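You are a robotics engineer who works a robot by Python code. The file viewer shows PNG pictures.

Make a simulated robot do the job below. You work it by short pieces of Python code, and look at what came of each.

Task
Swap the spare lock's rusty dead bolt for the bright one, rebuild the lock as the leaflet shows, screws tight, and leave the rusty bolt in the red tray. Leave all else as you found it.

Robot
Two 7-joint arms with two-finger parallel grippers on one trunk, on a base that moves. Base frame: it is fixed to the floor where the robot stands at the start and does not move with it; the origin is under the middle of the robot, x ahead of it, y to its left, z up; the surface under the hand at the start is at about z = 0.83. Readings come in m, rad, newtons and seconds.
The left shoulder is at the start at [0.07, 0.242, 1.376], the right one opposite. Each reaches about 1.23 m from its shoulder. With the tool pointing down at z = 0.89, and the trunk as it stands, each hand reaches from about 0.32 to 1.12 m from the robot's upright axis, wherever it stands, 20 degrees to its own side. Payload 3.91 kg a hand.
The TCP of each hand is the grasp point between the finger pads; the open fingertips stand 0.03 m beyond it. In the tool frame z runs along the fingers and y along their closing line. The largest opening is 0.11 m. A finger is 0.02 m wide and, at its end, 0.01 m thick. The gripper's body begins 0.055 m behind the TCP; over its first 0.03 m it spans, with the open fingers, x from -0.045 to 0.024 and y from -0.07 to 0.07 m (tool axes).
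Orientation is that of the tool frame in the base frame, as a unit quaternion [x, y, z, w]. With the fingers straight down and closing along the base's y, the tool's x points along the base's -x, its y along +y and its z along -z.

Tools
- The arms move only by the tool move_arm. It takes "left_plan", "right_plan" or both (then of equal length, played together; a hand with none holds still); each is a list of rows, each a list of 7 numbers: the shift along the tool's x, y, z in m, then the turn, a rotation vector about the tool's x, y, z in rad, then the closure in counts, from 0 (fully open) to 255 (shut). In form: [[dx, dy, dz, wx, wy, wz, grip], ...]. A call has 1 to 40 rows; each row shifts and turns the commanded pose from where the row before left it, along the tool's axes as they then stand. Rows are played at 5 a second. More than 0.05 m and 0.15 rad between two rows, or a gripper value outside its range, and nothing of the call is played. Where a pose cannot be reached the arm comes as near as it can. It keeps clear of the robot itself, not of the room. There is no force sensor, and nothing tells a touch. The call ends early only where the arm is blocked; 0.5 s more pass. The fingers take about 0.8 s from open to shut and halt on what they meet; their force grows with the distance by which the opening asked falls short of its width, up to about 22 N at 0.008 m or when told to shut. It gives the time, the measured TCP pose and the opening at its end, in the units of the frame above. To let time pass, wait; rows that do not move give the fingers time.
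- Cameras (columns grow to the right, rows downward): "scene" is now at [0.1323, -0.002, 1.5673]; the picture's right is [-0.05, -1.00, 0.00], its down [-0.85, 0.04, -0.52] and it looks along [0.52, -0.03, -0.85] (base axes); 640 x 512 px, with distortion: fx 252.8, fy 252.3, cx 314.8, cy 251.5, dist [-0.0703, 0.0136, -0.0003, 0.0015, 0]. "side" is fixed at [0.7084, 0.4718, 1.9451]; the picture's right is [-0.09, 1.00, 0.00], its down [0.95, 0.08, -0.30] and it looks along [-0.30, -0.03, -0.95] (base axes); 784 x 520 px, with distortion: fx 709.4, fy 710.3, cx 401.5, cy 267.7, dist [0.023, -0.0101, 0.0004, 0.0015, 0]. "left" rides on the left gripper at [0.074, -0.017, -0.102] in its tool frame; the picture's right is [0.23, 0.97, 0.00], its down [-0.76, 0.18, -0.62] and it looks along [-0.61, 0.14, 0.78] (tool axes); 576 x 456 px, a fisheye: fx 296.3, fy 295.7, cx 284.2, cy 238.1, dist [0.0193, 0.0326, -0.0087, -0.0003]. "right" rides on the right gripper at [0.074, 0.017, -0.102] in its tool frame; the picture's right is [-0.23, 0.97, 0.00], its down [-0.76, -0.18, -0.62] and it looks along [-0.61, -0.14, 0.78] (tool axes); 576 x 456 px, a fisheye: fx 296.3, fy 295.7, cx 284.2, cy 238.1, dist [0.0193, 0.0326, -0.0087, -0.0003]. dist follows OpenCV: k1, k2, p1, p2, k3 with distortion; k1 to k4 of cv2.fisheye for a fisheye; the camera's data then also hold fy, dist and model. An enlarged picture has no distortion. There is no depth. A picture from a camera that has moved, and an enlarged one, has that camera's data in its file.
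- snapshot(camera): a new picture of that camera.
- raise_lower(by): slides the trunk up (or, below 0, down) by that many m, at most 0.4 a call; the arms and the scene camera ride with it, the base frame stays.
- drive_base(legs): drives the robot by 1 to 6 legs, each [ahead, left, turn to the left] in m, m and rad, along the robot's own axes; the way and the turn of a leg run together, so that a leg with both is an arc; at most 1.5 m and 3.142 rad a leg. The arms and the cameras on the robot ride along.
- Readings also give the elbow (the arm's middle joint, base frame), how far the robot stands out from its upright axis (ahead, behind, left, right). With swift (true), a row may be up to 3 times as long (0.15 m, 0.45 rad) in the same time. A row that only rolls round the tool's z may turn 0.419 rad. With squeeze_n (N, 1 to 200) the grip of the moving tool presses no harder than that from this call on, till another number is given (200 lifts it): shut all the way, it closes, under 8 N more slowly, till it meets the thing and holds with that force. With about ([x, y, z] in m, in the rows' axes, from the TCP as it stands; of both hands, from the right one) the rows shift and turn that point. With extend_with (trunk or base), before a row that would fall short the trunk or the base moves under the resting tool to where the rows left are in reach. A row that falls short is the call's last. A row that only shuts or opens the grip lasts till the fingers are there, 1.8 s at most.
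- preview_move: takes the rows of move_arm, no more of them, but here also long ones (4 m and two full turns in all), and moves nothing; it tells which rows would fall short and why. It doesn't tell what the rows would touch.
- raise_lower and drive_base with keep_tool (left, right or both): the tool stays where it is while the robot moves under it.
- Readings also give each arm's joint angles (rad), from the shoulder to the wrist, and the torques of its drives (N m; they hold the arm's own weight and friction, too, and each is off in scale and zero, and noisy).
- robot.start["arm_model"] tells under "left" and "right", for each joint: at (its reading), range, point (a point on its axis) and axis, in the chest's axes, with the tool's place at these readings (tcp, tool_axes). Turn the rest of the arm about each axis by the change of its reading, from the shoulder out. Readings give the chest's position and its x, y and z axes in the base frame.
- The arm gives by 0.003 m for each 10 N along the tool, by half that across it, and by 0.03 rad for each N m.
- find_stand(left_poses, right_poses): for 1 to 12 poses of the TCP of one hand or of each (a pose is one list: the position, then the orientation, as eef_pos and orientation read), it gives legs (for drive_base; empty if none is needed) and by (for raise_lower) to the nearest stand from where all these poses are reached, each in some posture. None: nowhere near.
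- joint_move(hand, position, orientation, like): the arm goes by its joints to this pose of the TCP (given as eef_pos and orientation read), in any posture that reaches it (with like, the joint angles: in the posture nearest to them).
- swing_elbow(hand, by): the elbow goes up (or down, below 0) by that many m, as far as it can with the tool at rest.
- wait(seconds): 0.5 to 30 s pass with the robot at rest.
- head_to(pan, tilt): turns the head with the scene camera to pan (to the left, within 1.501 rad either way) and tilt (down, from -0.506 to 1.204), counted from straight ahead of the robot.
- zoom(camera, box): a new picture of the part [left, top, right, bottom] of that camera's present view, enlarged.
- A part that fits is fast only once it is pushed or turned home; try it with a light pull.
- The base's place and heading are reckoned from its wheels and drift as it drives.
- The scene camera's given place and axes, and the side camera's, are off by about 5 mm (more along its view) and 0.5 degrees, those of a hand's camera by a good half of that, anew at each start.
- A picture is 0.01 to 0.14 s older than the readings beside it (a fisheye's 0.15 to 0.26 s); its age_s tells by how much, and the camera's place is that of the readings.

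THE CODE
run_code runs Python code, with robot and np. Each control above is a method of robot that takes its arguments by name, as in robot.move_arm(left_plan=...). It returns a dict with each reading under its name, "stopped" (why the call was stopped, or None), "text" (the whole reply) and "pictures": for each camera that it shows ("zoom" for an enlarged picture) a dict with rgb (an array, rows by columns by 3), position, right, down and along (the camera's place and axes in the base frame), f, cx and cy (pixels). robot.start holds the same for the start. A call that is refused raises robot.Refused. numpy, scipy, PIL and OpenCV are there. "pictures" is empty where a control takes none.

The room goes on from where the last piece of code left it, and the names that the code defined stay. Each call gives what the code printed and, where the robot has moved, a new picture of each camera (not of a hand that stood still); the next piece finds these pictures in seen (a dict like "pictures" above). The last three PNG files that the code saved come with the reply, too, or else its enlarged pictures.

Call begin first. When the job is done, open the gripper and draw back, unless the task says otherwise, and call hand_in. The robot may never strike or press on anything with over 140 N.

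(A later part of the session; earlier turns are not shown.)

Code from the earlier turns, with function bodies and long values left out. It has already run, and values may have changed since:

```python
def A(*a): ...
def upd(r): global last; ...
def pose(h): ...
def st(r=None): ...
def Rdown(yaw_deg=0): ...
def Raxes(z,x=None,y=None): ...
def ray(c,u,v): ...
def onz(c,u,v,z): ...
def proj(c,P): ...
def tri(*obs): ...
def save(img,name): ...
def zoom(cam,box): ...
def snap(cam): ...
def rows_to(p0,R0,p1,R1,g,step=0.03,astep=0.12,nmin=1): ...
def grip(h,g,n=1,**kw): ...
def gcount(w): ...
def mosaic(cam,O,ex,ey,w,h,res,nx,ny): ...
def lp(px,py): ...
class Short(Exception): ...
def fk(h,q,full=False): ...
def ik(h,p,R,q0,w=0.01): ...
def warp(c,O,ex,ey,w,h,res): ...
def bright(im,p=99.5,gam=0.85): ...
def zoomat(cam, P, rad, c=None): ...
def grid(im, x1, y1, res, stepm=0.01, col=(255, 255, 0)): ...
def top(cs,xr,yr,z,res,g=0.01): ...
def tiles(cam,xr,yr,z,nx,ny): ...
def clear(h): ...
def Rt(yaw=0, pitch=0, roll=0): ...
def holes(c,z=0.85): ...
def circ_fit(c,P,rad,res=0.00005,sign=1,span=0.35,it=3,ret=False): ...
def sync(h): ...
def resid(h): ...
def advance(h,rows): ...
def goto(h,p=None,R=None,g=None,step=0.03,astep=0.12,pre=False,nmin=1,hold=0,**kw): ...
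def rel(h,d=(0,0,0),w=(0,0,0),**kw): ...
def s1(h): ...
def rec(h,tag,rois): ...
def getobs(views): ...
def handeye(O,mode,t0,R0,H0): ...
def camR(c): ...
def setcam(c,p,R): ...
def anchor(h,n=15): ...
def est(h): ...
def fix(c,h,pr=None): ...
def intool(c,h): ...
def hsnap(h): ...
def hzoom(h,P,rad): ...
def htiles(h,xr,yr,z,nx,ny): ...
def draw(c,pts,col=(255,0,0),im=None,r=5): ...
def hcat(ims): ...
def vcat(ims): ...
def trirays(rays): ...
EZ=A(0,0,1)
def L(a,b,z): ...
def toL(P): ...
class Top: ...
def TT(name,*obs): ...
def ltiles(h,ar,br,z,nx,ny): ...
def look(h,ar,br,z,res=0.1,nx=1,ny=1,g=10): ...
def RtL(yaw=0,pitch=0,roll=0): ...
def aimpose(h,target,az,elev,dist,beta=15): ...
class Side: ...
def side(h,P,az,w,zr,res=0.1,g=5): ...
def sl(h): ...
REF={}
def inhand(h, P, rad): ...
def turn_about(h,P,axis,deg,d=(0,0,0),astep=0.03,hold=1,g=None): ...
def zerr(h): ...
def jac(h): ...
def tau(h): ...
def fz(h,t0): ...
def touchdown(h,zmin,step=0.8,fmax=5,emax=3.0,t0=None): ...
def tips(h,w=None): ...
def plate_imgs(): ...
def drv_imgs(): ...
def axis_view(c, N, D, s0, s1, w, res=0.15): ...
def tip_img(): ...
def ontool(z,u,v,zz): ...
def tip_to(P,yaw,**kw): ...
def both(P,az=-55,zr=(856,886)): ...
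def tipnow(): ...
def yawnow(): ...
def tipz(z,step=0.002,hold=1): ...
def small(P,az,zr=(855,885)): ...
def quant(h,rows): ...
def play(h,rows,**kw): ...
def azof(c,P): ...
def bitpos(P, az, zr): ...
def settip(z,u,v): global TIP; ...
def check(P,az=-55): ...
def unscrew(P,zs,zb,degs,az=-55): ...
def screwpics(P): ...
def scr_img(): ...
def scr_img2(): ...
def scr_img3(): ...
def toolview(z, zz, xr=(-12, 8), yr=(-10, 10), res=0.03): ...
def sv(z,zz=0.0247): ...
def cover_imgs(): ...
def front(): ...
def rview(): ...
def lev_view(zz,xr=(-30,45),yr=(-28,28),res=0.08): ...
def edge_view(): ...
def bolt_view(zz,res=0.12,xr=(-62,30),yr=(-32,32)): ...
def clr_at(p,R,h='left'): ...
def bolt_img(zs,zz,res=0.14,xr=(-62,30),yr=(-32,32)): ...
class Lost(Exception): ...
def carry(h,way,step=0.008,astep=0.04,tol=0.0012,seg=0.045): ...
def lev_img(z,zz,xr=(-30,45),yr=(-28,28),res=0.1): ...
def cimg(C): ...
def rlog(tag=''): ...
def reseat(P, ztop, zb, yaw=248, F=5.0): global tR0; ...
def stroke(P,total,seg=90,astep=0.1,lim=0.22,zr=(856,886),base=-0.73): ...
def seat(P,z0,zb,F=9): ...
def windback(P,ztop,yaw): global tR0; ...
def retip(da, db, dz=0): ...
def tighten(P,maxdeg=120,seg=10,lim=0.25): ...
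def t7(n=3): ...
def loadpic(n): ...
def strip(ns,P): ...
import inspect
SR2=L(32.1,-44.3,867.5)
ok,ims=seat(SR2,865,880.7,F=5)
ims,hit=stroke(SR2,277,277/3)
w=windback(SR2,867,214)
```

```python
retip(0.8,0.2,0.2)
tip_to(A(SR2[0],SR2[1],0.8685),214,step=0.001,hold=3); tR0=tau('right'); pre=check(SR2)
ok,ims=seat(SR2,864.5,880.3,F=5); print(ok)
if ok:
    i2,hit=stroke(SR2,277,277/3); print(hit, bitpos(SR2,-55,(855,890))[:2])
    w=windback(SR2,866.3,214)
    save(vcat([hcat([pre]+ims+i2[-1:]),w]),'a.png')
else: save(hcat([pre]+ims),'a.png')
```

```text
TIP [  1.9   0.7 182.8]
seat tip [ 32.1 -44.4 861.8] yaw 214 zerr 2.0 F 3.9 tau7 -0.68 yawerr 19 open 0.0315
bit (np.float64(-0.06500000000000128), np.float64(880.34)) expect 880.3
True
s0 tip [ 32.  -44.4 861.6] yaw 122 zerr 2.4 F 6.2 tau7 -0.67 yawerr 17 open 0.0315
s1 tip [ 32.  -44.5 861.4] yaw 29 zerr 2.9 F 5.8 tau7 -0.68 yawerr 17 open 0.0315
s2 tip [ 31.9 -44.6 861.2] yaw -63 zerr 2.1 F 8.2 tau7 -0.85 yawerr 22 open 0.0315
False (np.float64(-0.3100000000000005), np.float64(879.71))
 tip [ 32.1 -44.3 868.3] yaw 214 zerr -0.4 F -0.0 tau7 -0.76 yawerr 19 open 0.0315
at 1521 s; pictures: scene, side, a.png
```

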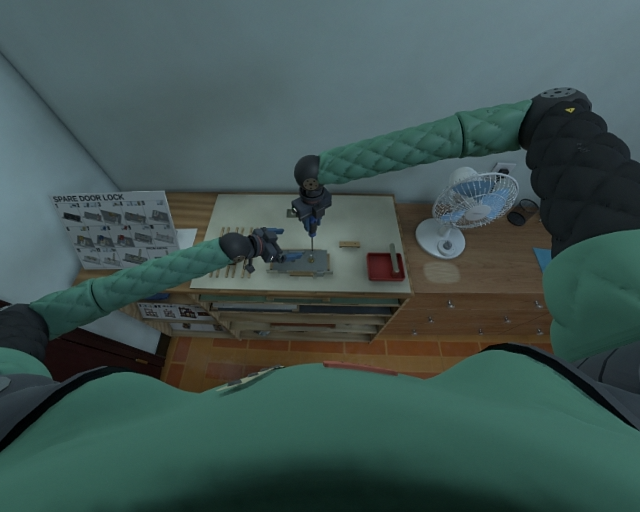

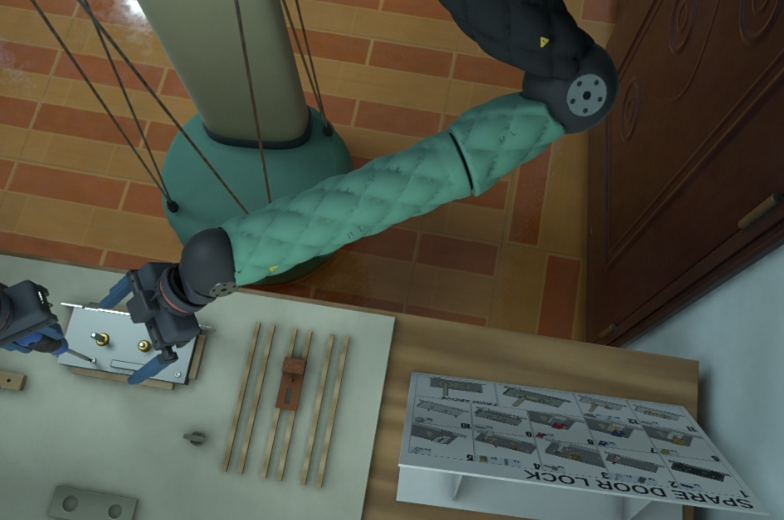

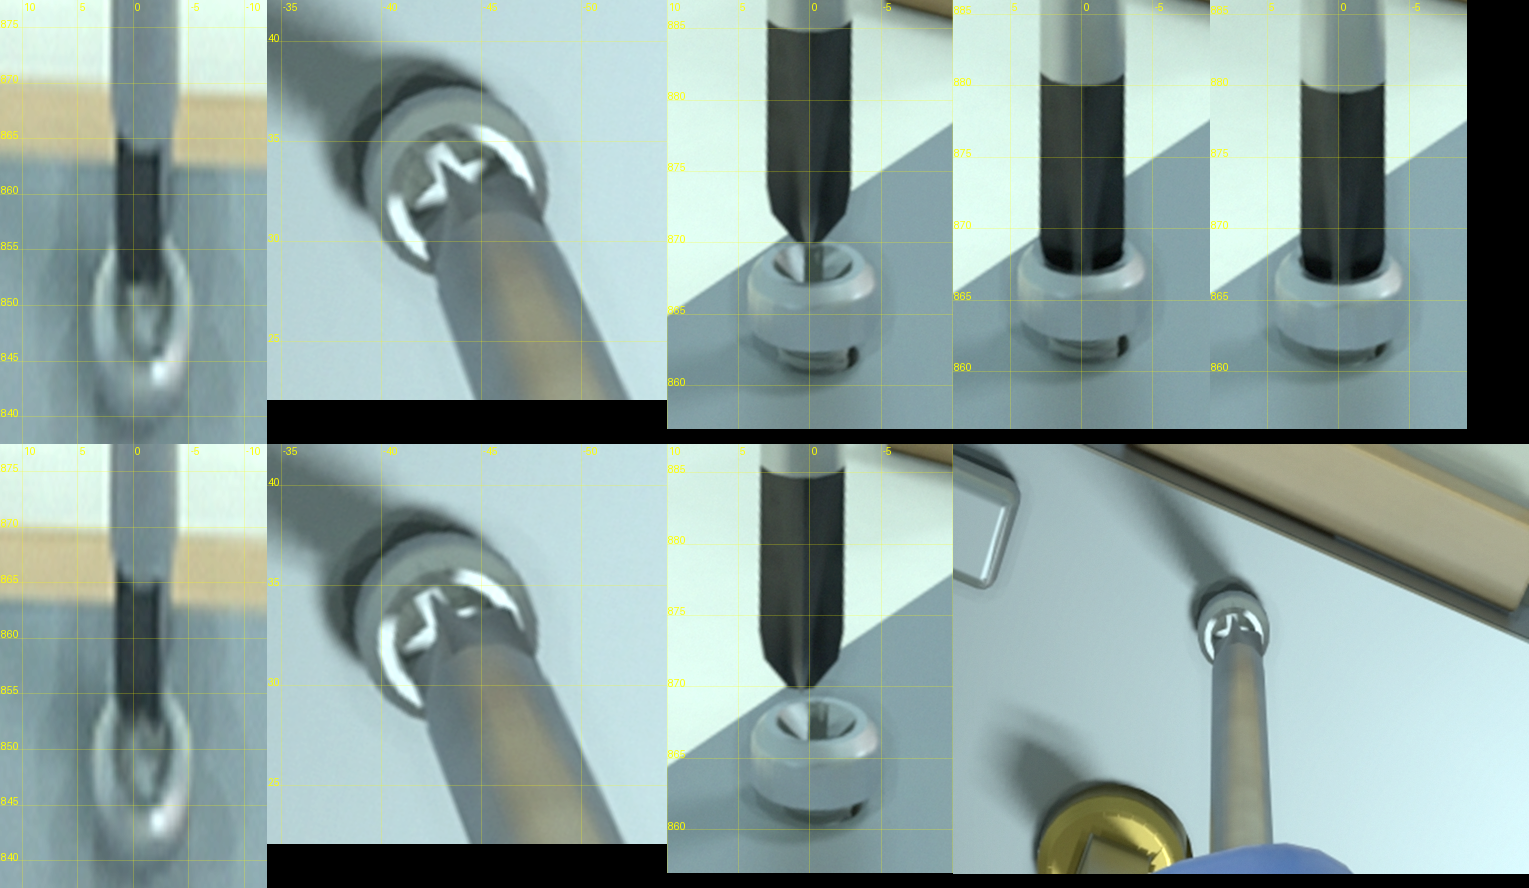

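```python
retip(0.7,0.2,0.0)
tip_to(A(SR2[0],SR2[1],0.8678),214,step=0.001,hold=3); tR0=tau('right'); pre=check(SR2)
ok,ims=seat(SR2,863.6,879.7,F=5); print(ok)
if ok:
    i2,hit=stroke(SR2,277,277/3); print(hit, bitpos(SR2,-55,(855,890))[:2])
    w=windback(SR2,865.6,214)
    save(vcat([hcat([pre]+ims+i2[-1:]),w]),'a.png')
else: save(hcat([pre]+ims),'a.png')
```

```text
TIP [  2.6   0.9 182.8]
seat tip [ 32.1 -44.3 861.8] yaw 214 zerr 1.5 F 6.8 tau7 -0.82 yawerr 19 open 0.0315
bit (np.float64(-0.10000000000000142), np.float64(879.71)) expect 879.7
True
s0 tip [ 32.1 -44.4 861.6] yaw 122 zerr 1.2 F 4.7 tau7 -0.62 yawerr 17 open 0.0315
s1 tip [ 32.  -44.5 861.4] yaw 29 zerr 0.8 F 7.4 tau7 -0.73 yawerr 23 open 0.0315
s2 tip [ 32.  -44.6 861.2] yaw -63 zerr 1.9 F 6.9 tau7 -0.80 yawerr 22 open 0.0315
False (np.float64(-0.2400000000000002), np.float64(879.43))
 tip [ 32.1 -44.4 867.6] yaw 214 zerr -1.3 F -0.0 tau7 -0.77 yawerr 17 open 0.0315
at 1546 s; pictures: scene, side, a.png
```

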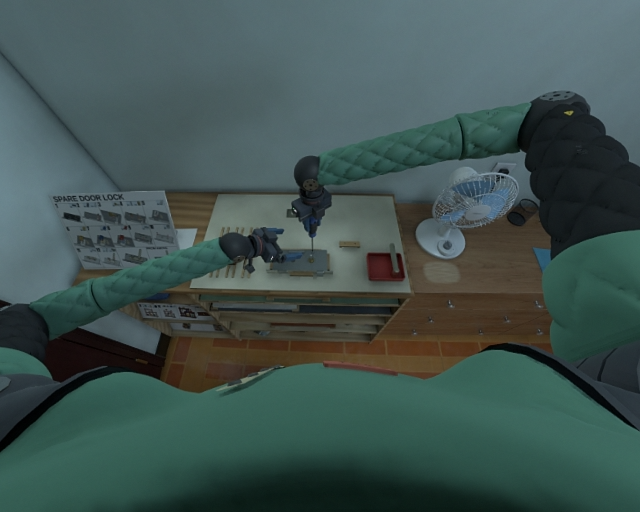

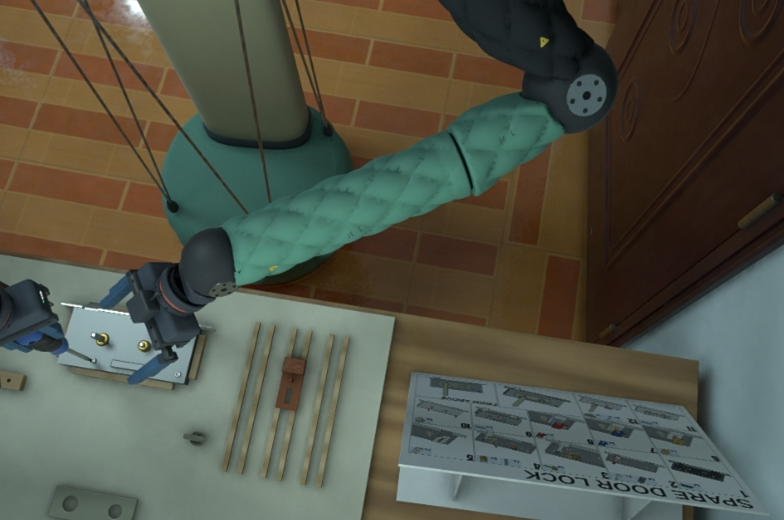

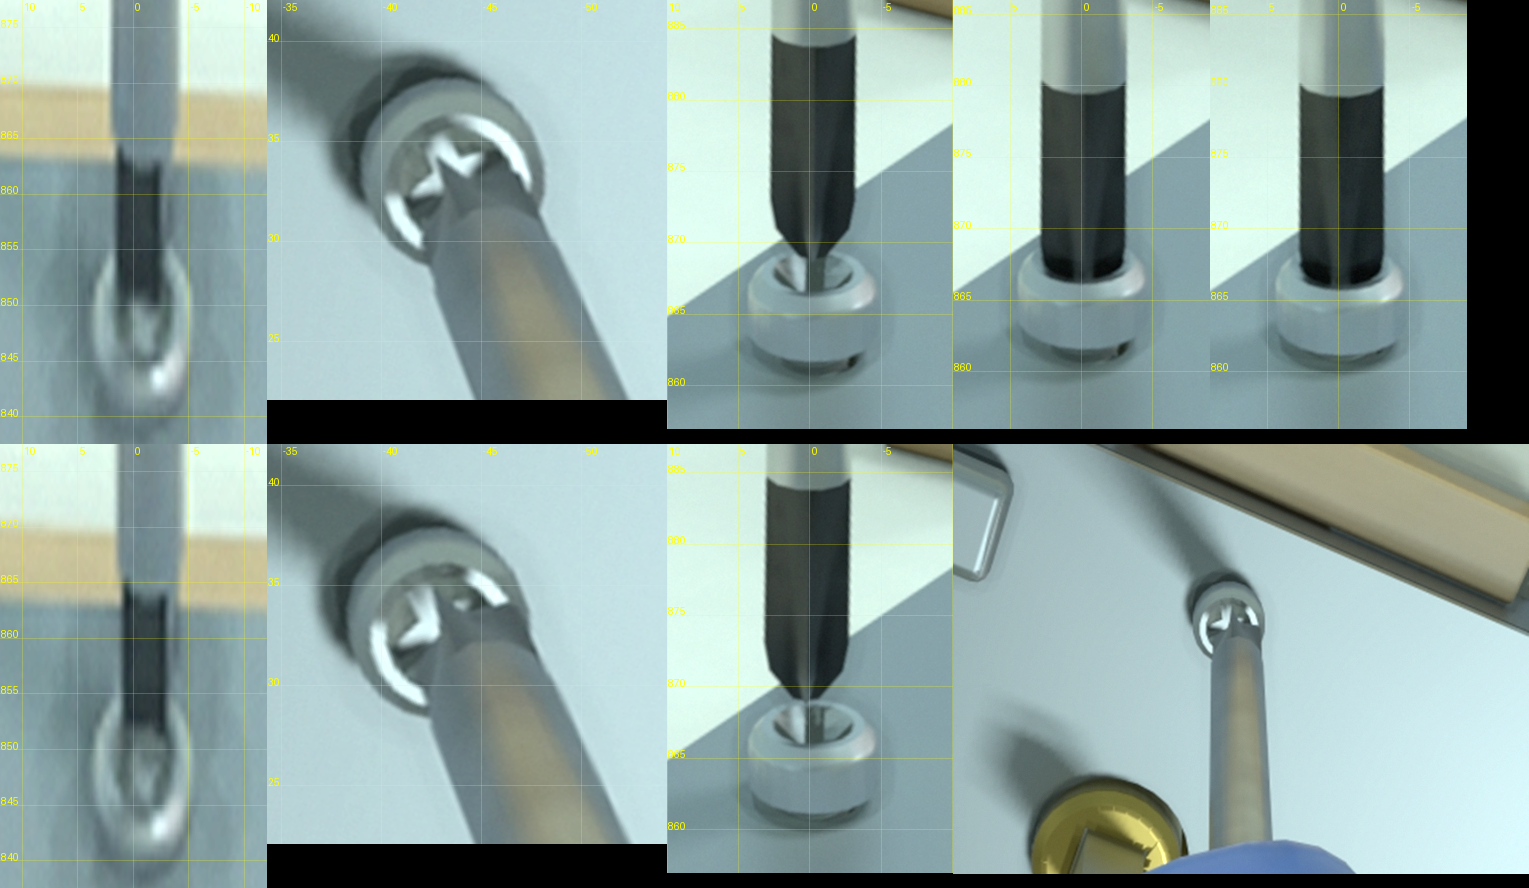

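```python
retip(0.5,-0.35,0.0)
tip_to(A(SR2[0],SR2[1],0.8672),214,step=0.001,hold=3); tR0=tau('right'); pre=check(SR2)
ok,ims=seat(SR2,863.0,879.1,F=5); print(ok)
if ok:
    i2,hit=stroke(SR2,277,277/3); print(hit, bitpos(SR2,-55,(855,890))[:2])
    w=windback(SR2,865.0,214)
    save(vcat([hcat([pre]+ims+i2[-1:]),w]),'a.png')
else: save(hcat([pre]+ims),'a.png')
```

```text
TIP [  2.8   1.5 182.8]
seat tip [ 32.1 -44.3 860.3] yaw 214 zerr 2.6 F 6.1 tau7 -0.77 yawerr 15 open 0.0315
bit (np.float64(-0.06500000000000128), np.float64(879.15)) expect 879.1
True
s0 tip [ 32.  -44.4 860.1] yaw 122 zerr 1.8 F 5.0 tau7 -0.74 yawerr 22 open 0.0315
s1 tip [ 32.  -44.4 859.9] yaw 29 zerr 3.5 F 6.4 tau7 -0.73 yawerr 21 open 0.0315
s2 tip [ 32.  -44.6 859.7] yaw -63 zerr 0.9 F 10.9 tau7 -0.74 yawerr 24 open 0.0315
False (np.float64(-0.1700000000000017), np.float64(878.38))
 tip [ 32.  -44.4 867. ] yaw 214 zerr -0.2 F -0.0 tau7 -0.87 yawerr 25 open 0.0315
at 1572 s; pictures: scene, side, a.png
```

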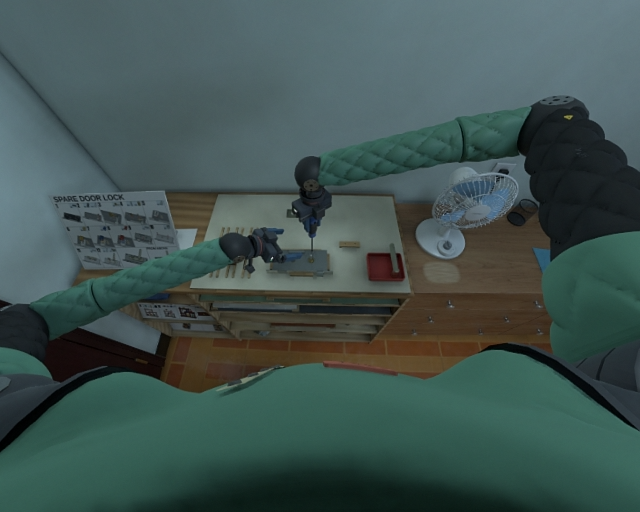

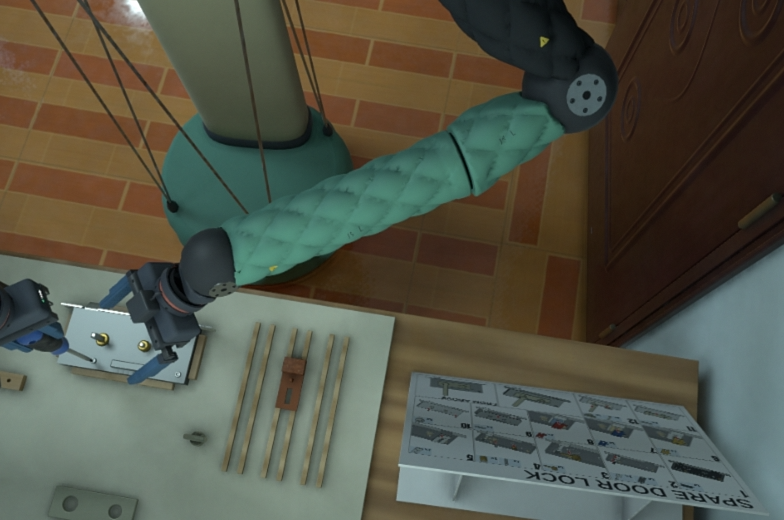

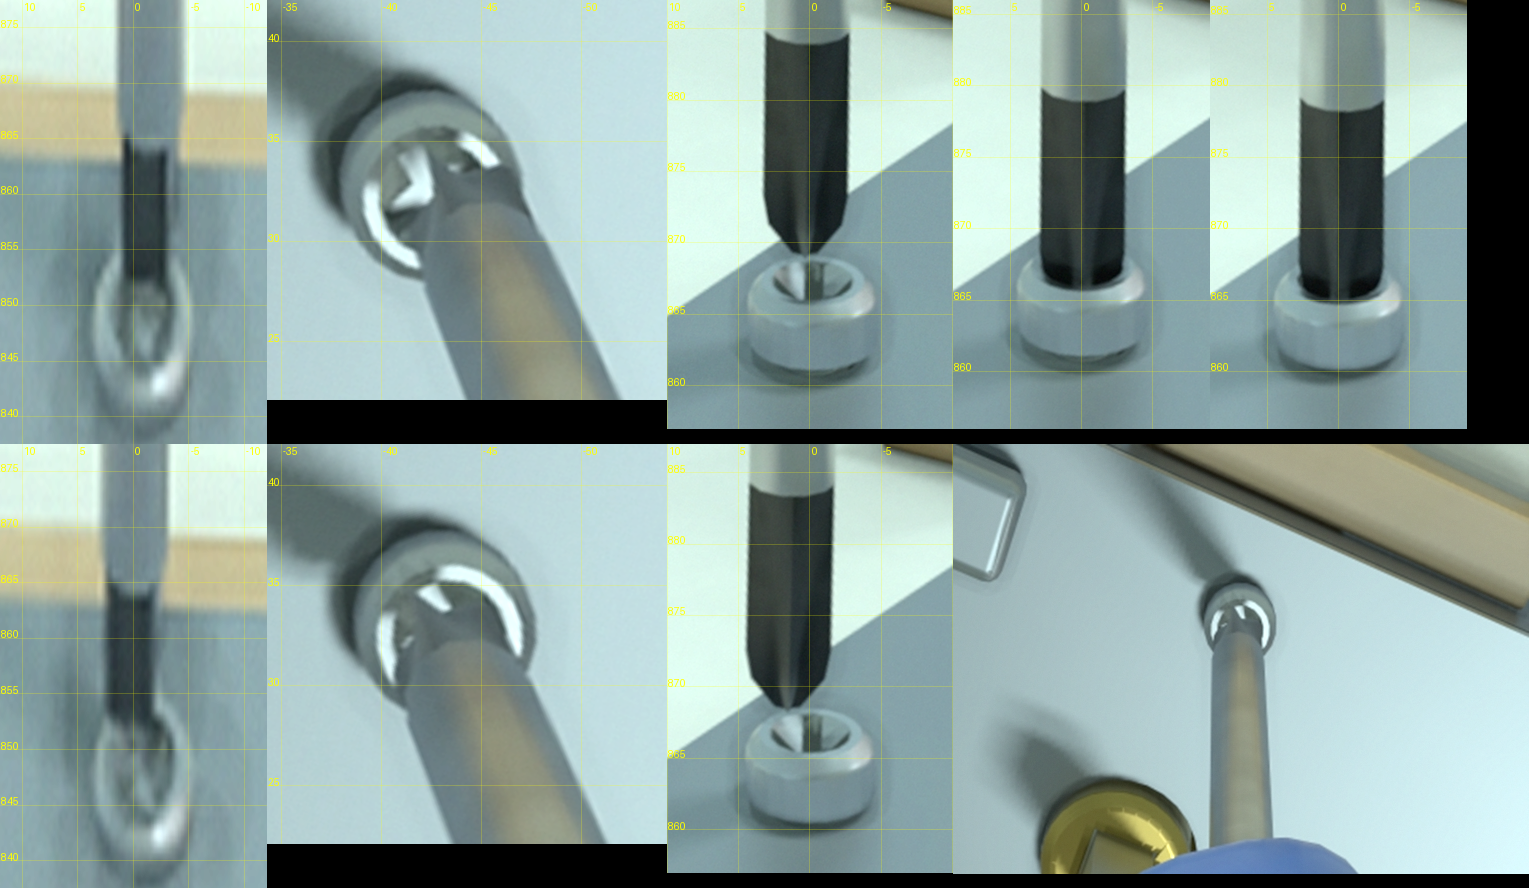

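```python
retip(0.9,1.0,0.0)
tip_to(A(SR2[0],SR2[1],0.8666),214,step=0.001,hold=3); tR0=tau('right'); pre=check(SR2)
ok,ims=seat(SR2,862.0,878.4,F=7); print(ok)
if ok:
    i2,hit=stroke(SR2,277,277/6); print(hit, bitpos(SR2,-55,(855,890))[:2])
    save(vcat([hcat([pre]+ims),hcat(i2)]),'a.png')
else: save(hcat([pre]+ims),'a.png')
```

```text
TIP [  4.1   1.2 182.8]
seat tip [ 32.  -44.3 859.3] yaw 214 zerr 2.7 F 10.1 tau7 -0.69 yawerr 25 open 0.0315
bit (np.float64(0.004999999999999005), np.float64(878.66)) expect 878.4
True
s0 tip [ 32.  -44.4 859.2] yaw 168 zerr 3.2 F 9.8 tau7 -0.79 yawerr 24 open 0.0315
s1 tip [ 32.  -44.4 859.1] yaw 122 zerr 3.7 F 9.6 tau7 -0.72 yawerr 28 open 0.0315
s2 tip [ 32.  -44.5 859. ] yaw 75 zerr 2.6 F 8.2 tau7 -0.73 yawerr 23 open 0.0315
s3 tip [ 32.1 -44.5 858.9] yaw 29 zerr 1.8 F 10.3 tau7 -0.81 yawerr 25 open 0.0315
s4 tip [ 32.1 -44.5 858.8] yaw -17 zerr 1.8 F 9.3 tau7 -0.75 yawerr 21 open 0.0315
s5 tip [ 32.1 -44.5 858.7] yaw -63 zerr 2.5 F 9.5 tau7 -0.72 yawerr 24 open 0.0315
False (np.float64(-0.2400000000000002), np.float64(878.03))
at 1590 s; pictures: scene, right, side, a.png
```

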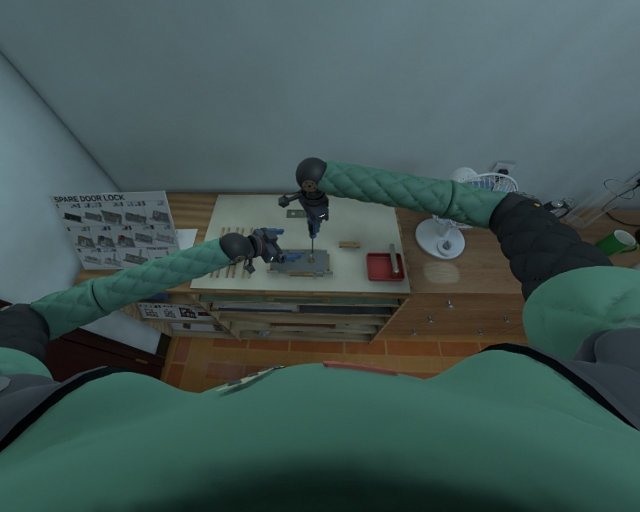

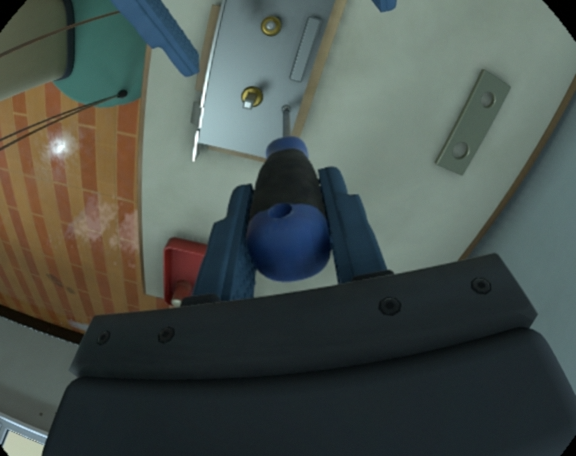

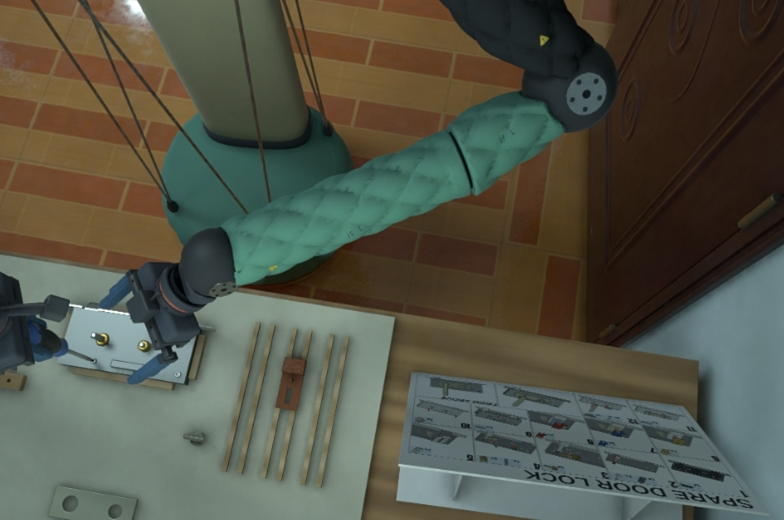

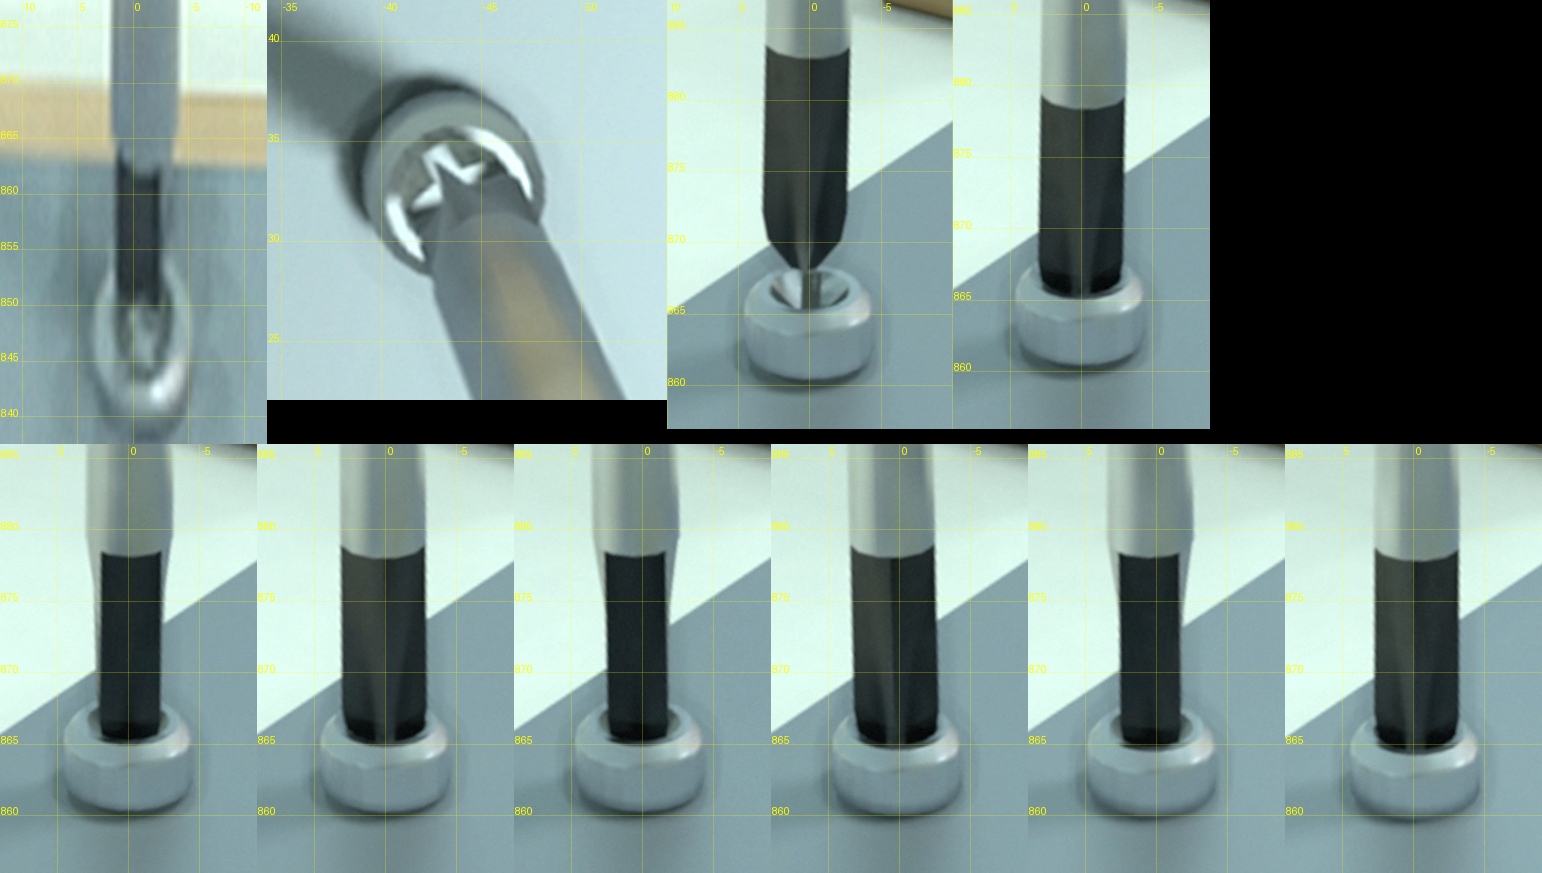

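```python
w=windback(SR2,864.4,214)
save(w,'a.png')
```

```text
tip [ 32.1 -44.3 866.4] yaw 214 zerr -0.5 F -0.0 tau7 -0.67 yawerr 21 open 0.0315
at 1600 s; pictures: scene, right, side, a.png
```

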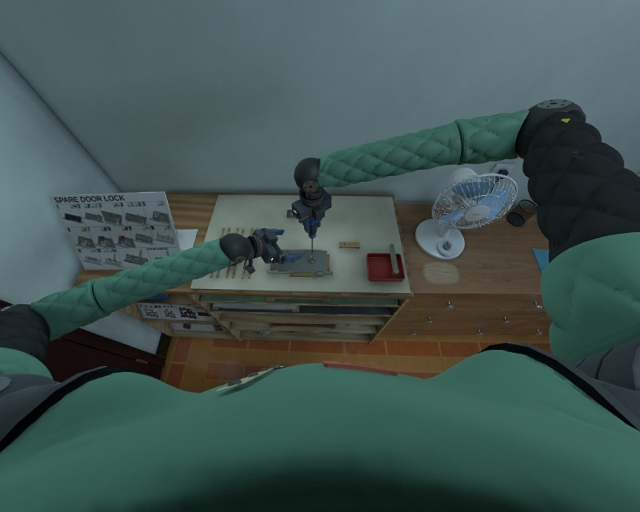

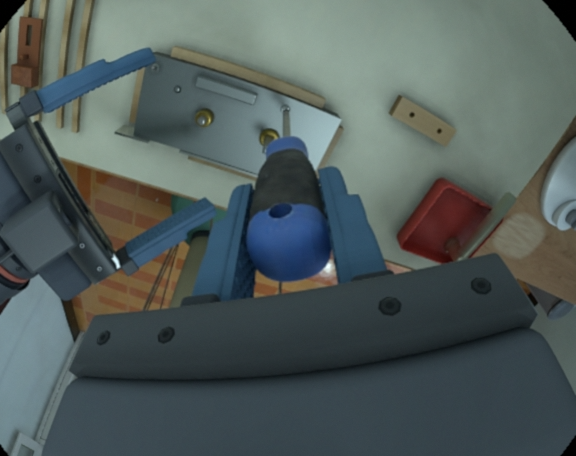

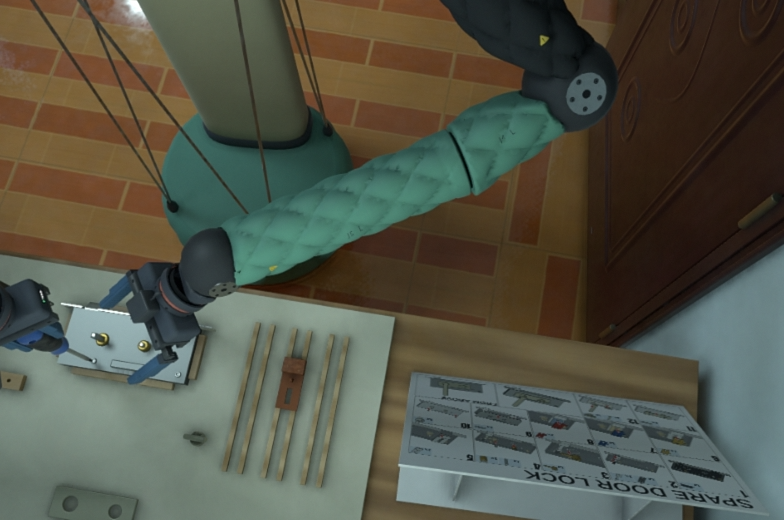

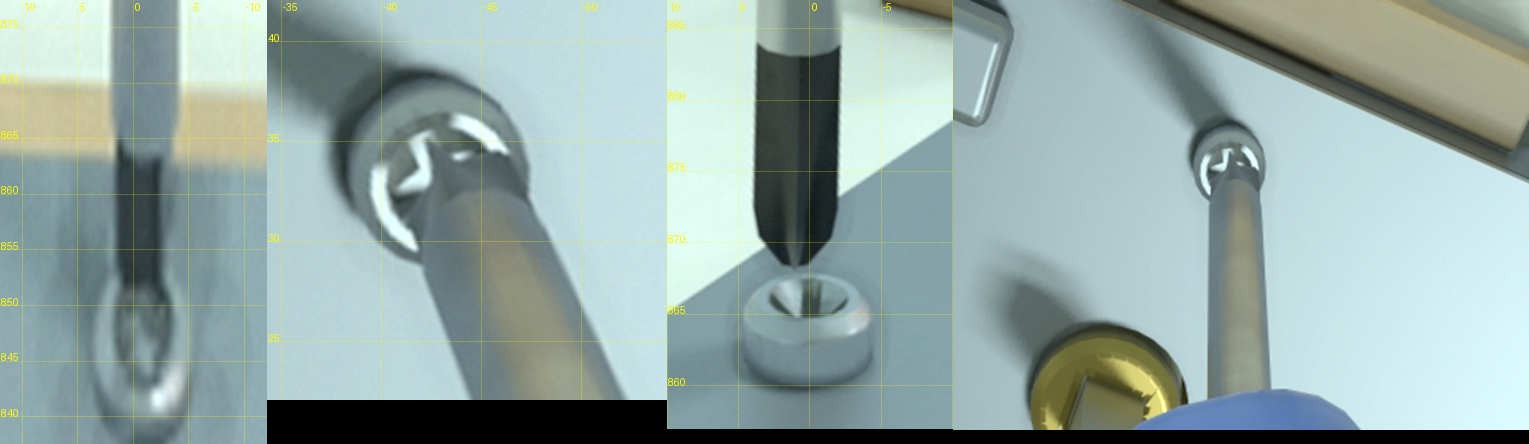

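```python
retip(0.8,0.15,0.4)
tip_to(A(SR2[0],SR2[1],0.866),214,step=0.001,hold=3); tR0=tau('right'); pre=check(SR2)
ok,ims=seat(SR2,861.0,877.9,F=9); print(ok)
TQ=[]
if ok:
    i2=[]
    for k in range(6):
        turn_about('right',tipnow(),EZ,-30,d=(0,0,-0.00004),astep=0.07,hold=1); rlog('%d'%(30*k+30))
        v=t7(3); TQ.append(v); print('   ',v.round(2),v.mean().round(2), bitpos(SR2,-55,(855,890))[:2])
        i2.append(small(SR2,-55,(856,886)))
        if v.mean()>-0.48: break
    save(vcat([hcat([pre]+ims),hcat(i2)]),'a.png')
else: save(hcat([pre]+ims),'a.png')
```

```text
TIP [  4.9   1.5 182.4]
seat tip [ 32.  -44.3 858.3] yaw 214 zerr 3.4 F 8.7 tau7 -0.69 yawerr 21 open 0.0315
bit (np.float64(0.17999999999999972), np.float64(877.96)) expect 877.9
True
30 tip [ 32.1 -44.3 858.3] yaw 184 zerr 2.5 F 9.1 tau7 -0.70 yawerr 29 open 0.0315
    [-0.7  -0.73 -0.72] -0.72 (np.float64(0.14499999999999957), np.float64(877.75))
60 tip [ 32.1 -44.3 858.3] yaw 154 zerr 3.5 F 7.3 tau7 -0.76 yawerr 21 open 0.0315
    [-0.76 -0.72 -0.8 ] -0.76 (np.float64(0.25), np.float64(877.61))
90 tip [ 32.1 -44.4 858.3] yaw 124 zerr 2.8 F 7.7 tau7 -0.79 yawerr 32 open 0.0315
    [-0.79 -0.79 -0.74] -0.77 (np.float64(0.28499999999999837), np.float64(877.68))
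120 tip [ 32.1 -44.4 858.3] yaw 94 zerr 3.8 F 10.0 tau7 -0.70 yawerr 29 open 0.0315
    [-0.7  -0.7  -0.82] -0.74 (np.float64(0.3199999999999985), np.float64(877.75))
150 tip [ 32.1 -44.4 858.3] yaw 64 zerr 3.4 F 9.8 tau7 -0.63 yawerr 29 open 0.0315
    [-0.63 -0.77 -0.7 ] -0.7 (np.float64(0.3199999999999985), np.float64(877.68))
180 tip [ 32.  -44.4 858.3] yaw 34 zerr 3.3 F 9.6 tau7 -0.65 yawerr 34 open 0.0315
    [-0.65 -0.7  -0.66] -0.67 (np.float64(0.35499999999999865), np.float64(877.96))
at 1623 s; pictures: scene, right, side, a.png
```

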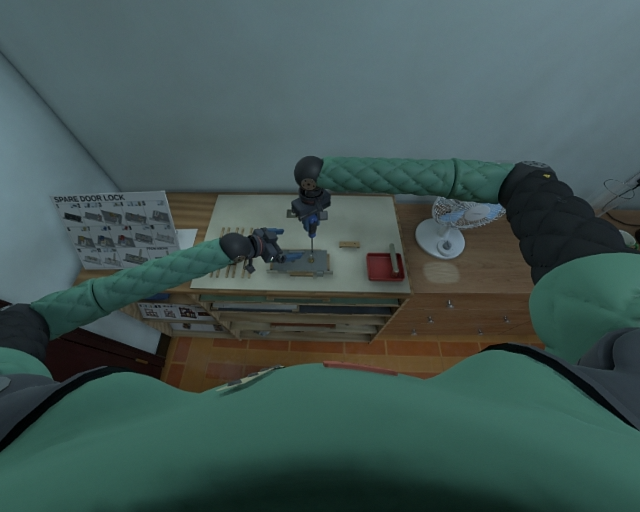

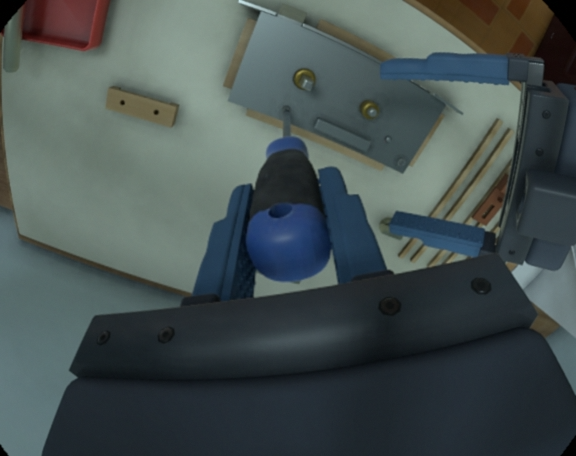

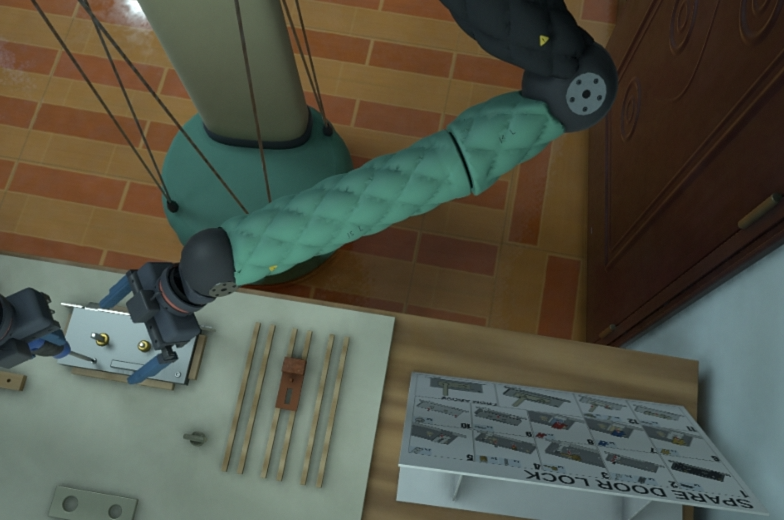

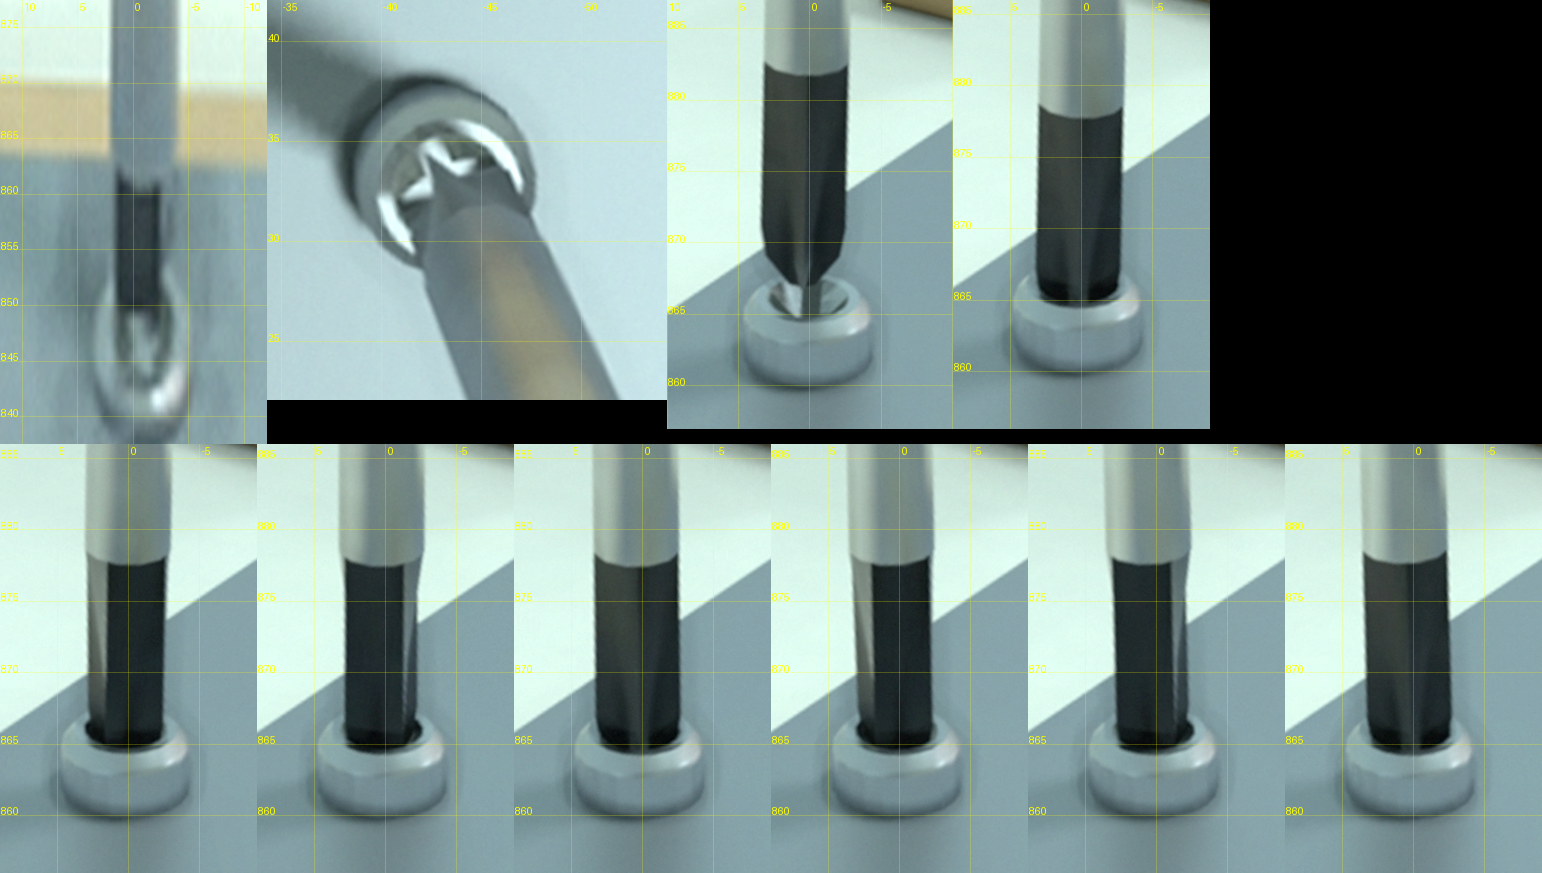

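```python
i2=[]
for k in range(4):
    turn_about('right',tipnow(),EZ,-20,d=(0,0,-0.00003),astep=0.06,hold=1); rlog('%d'%(180+20*k+20))
    v=t7(3); TQ.append(v); print('   ',v.round(2),v.mean().round(2), bitpos(SR2,-55,(855,890))[:2])
    i2.append(small(SR2,-55,(856,886)))
    if v.mean()>-0.5 or v[0]>-0.4: break
save(hcat(i2+[bright(tip_img()['rgb'])[:430]]),'a.png')
```

```text
200 tip [ 32.  -44.5 858.3] yaw 14 zerr 2.9 F 9.5 tau7 -0.52 yawerr 37 open 0.0315
    [-0.52 -0.72 -0.76] -0.67 (np.float64(0.25), np.float64(878.03))
220 tip [ 32.  -44.5 858.3] yaw -6 zerr 3.5 F 9.6 tau7 -0.59 yawerr 39 open 0.0315
    [-0.59 -0.59 -0.68] -0.62 (np.float64(0.21499999999999986), np.float64(877.96))
240 tip [ 31.9 -44.5 858.3] yaw -26 zerr 3.7 F 11.9 tau7 -0.62 yawerr 33 open 0.0315
    [-0.62 -0.67 -0.57] -0.62 (np.float64(0.21499999999999986), np.float64(877.96))
260 tip [ 31.9 -44.5 858.3] yaw -46 zerr 3.1 F 11.4 tau7 -0.39 yawerr 43 open 0.0315
    [-0.39 -0.66 -0.61] -0.55 (np.float64(0.3199999999999985), np.float64(878.1))
at 1633 s; pictures: scene, right, side, a.png
```

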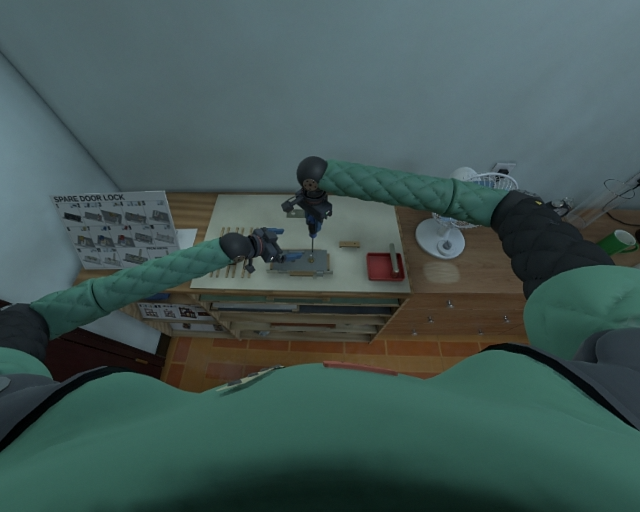

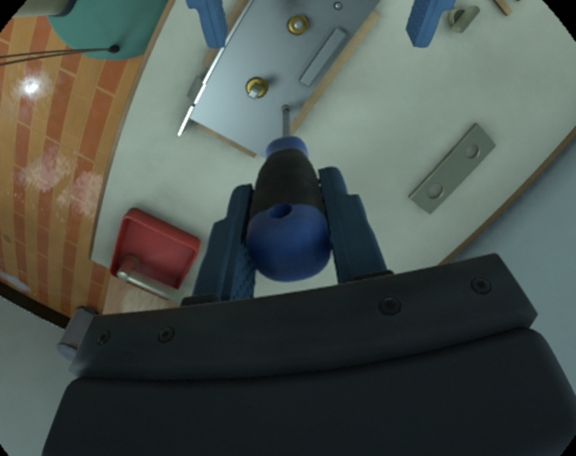

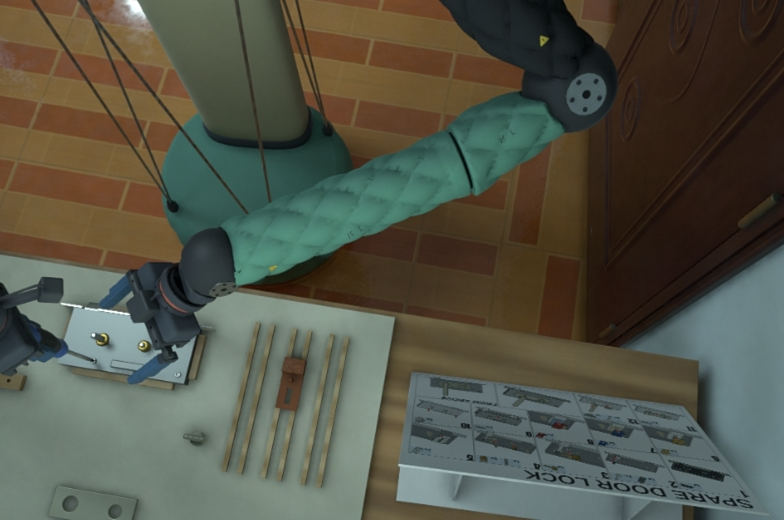

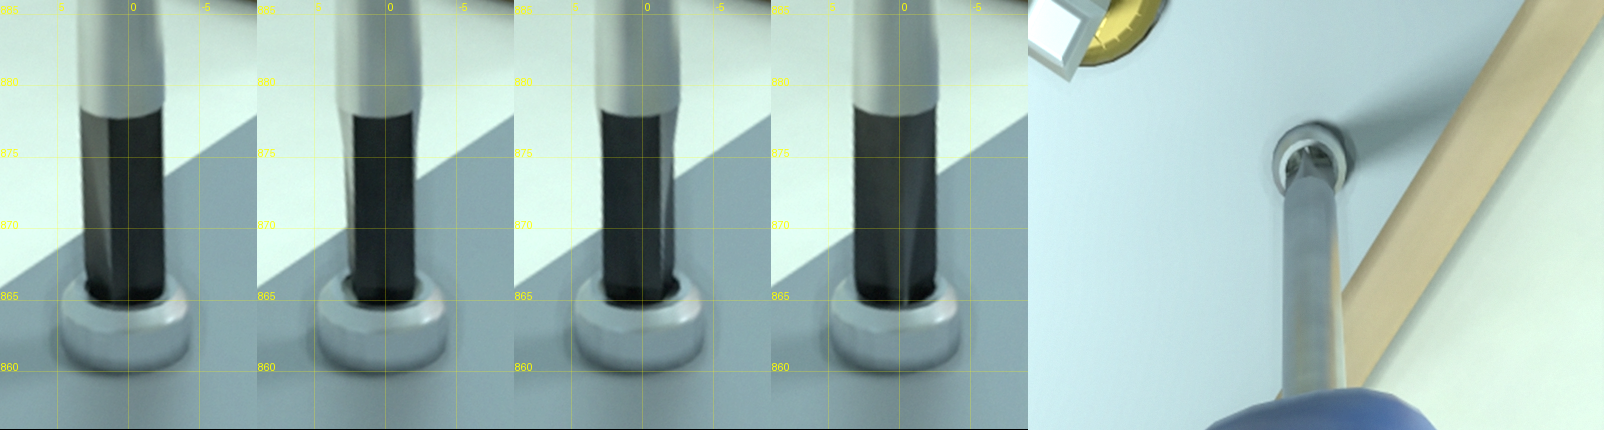

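```python
turn_about('right',tipnow(),EZ,3,astep=0.05,hold=1)
tipz(872,step=0.002,hold=2); rlog('up')
a=small(SR2,-55,(856,886))
tipz(900,step=0.005,hold=1)
turn_about('right',tipnow(),EZ,90-yawnow(),astep=0.12,hold=2); rlog()
print(REF.keys()); print(REF['hand_over']); print(REF['driver_rest'])
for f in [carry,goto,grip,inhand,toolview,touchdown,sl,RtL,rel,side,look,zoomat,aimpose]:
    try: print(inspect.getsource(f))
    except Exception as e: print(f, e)
save(hcat([a,small(SR2,-55,(856,886))]),'a.png')
```

```text
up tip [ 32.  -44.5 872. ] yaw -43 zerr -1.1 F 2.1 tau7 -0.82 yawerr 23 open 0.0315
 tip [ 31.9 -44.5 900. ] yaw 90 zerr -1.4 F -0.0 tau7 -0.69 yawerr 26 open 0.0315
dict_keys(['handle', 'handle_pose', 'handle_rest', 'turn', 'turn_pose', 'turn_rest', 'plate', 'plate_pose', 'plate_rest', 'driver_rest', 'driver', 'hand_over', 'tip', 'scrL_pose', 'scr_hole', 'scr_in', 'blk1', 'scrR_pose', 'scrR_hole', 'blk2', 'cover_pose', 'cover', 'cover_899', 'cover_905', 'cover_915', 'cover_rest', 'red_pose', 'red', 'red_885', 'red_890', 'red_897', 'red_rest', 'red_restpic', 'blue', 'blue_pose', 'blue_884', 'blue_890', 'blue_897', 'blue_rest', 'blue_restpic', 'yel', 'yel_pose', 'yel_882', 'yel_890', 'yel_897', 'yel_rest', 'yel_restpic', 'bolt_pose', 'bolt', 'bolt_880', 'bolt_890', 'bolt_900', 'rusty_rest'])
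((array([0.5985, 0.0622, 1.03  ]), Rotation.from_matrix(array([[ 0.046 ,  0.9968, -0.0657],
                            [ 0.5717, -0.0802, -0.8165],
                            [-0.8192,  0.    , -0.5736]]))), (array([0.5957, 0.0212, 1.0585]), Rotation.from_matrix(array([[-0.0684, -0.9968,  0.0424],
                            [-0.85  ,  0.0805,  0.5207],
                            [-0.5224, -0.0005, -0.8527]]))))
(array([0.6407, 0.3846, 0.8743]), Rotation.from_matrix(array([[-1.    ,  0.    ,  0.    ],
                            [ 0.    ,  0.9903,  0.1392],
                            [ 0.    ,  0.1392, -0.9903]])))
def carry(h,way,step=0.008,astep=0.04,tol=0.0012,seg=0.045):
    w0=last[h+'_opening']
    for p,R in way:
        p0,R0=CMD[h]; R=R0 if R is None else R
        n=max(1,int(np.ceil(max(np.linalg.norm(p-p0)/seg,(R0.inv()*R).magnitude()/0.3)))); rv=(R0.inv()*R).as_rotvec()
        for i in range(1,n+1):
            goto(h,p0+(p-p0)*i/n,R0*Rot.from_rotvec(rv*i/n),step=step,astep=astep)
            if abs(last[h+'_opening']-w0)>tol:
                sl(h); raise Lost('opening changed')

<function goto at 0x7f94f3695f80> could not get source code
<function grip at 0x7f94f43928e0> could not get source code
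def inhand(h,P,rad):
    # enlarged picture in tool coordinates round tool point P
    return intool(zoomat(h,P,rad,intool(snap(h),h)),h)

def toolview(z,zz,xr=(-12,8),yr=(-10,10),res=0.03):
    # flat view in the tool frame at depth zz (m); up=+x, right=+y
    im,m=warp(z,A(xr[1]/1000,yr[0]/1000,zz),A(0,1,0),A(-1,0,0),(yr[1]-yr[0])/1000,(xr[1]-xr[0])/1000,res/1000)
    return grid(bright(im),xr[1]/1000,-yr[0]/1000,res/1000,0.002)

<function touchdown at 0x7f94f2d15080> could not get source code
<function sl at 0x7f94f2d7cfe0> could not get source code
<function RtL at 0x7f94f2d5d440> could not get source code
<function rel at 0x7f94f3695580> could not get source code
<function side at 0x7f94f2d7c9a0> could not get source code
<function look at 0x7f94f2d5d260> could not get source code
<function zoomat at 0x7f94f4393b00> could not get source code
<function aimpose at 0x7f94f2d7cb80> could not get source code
at 1642 s; pictures: scene, right, side, a.png
```

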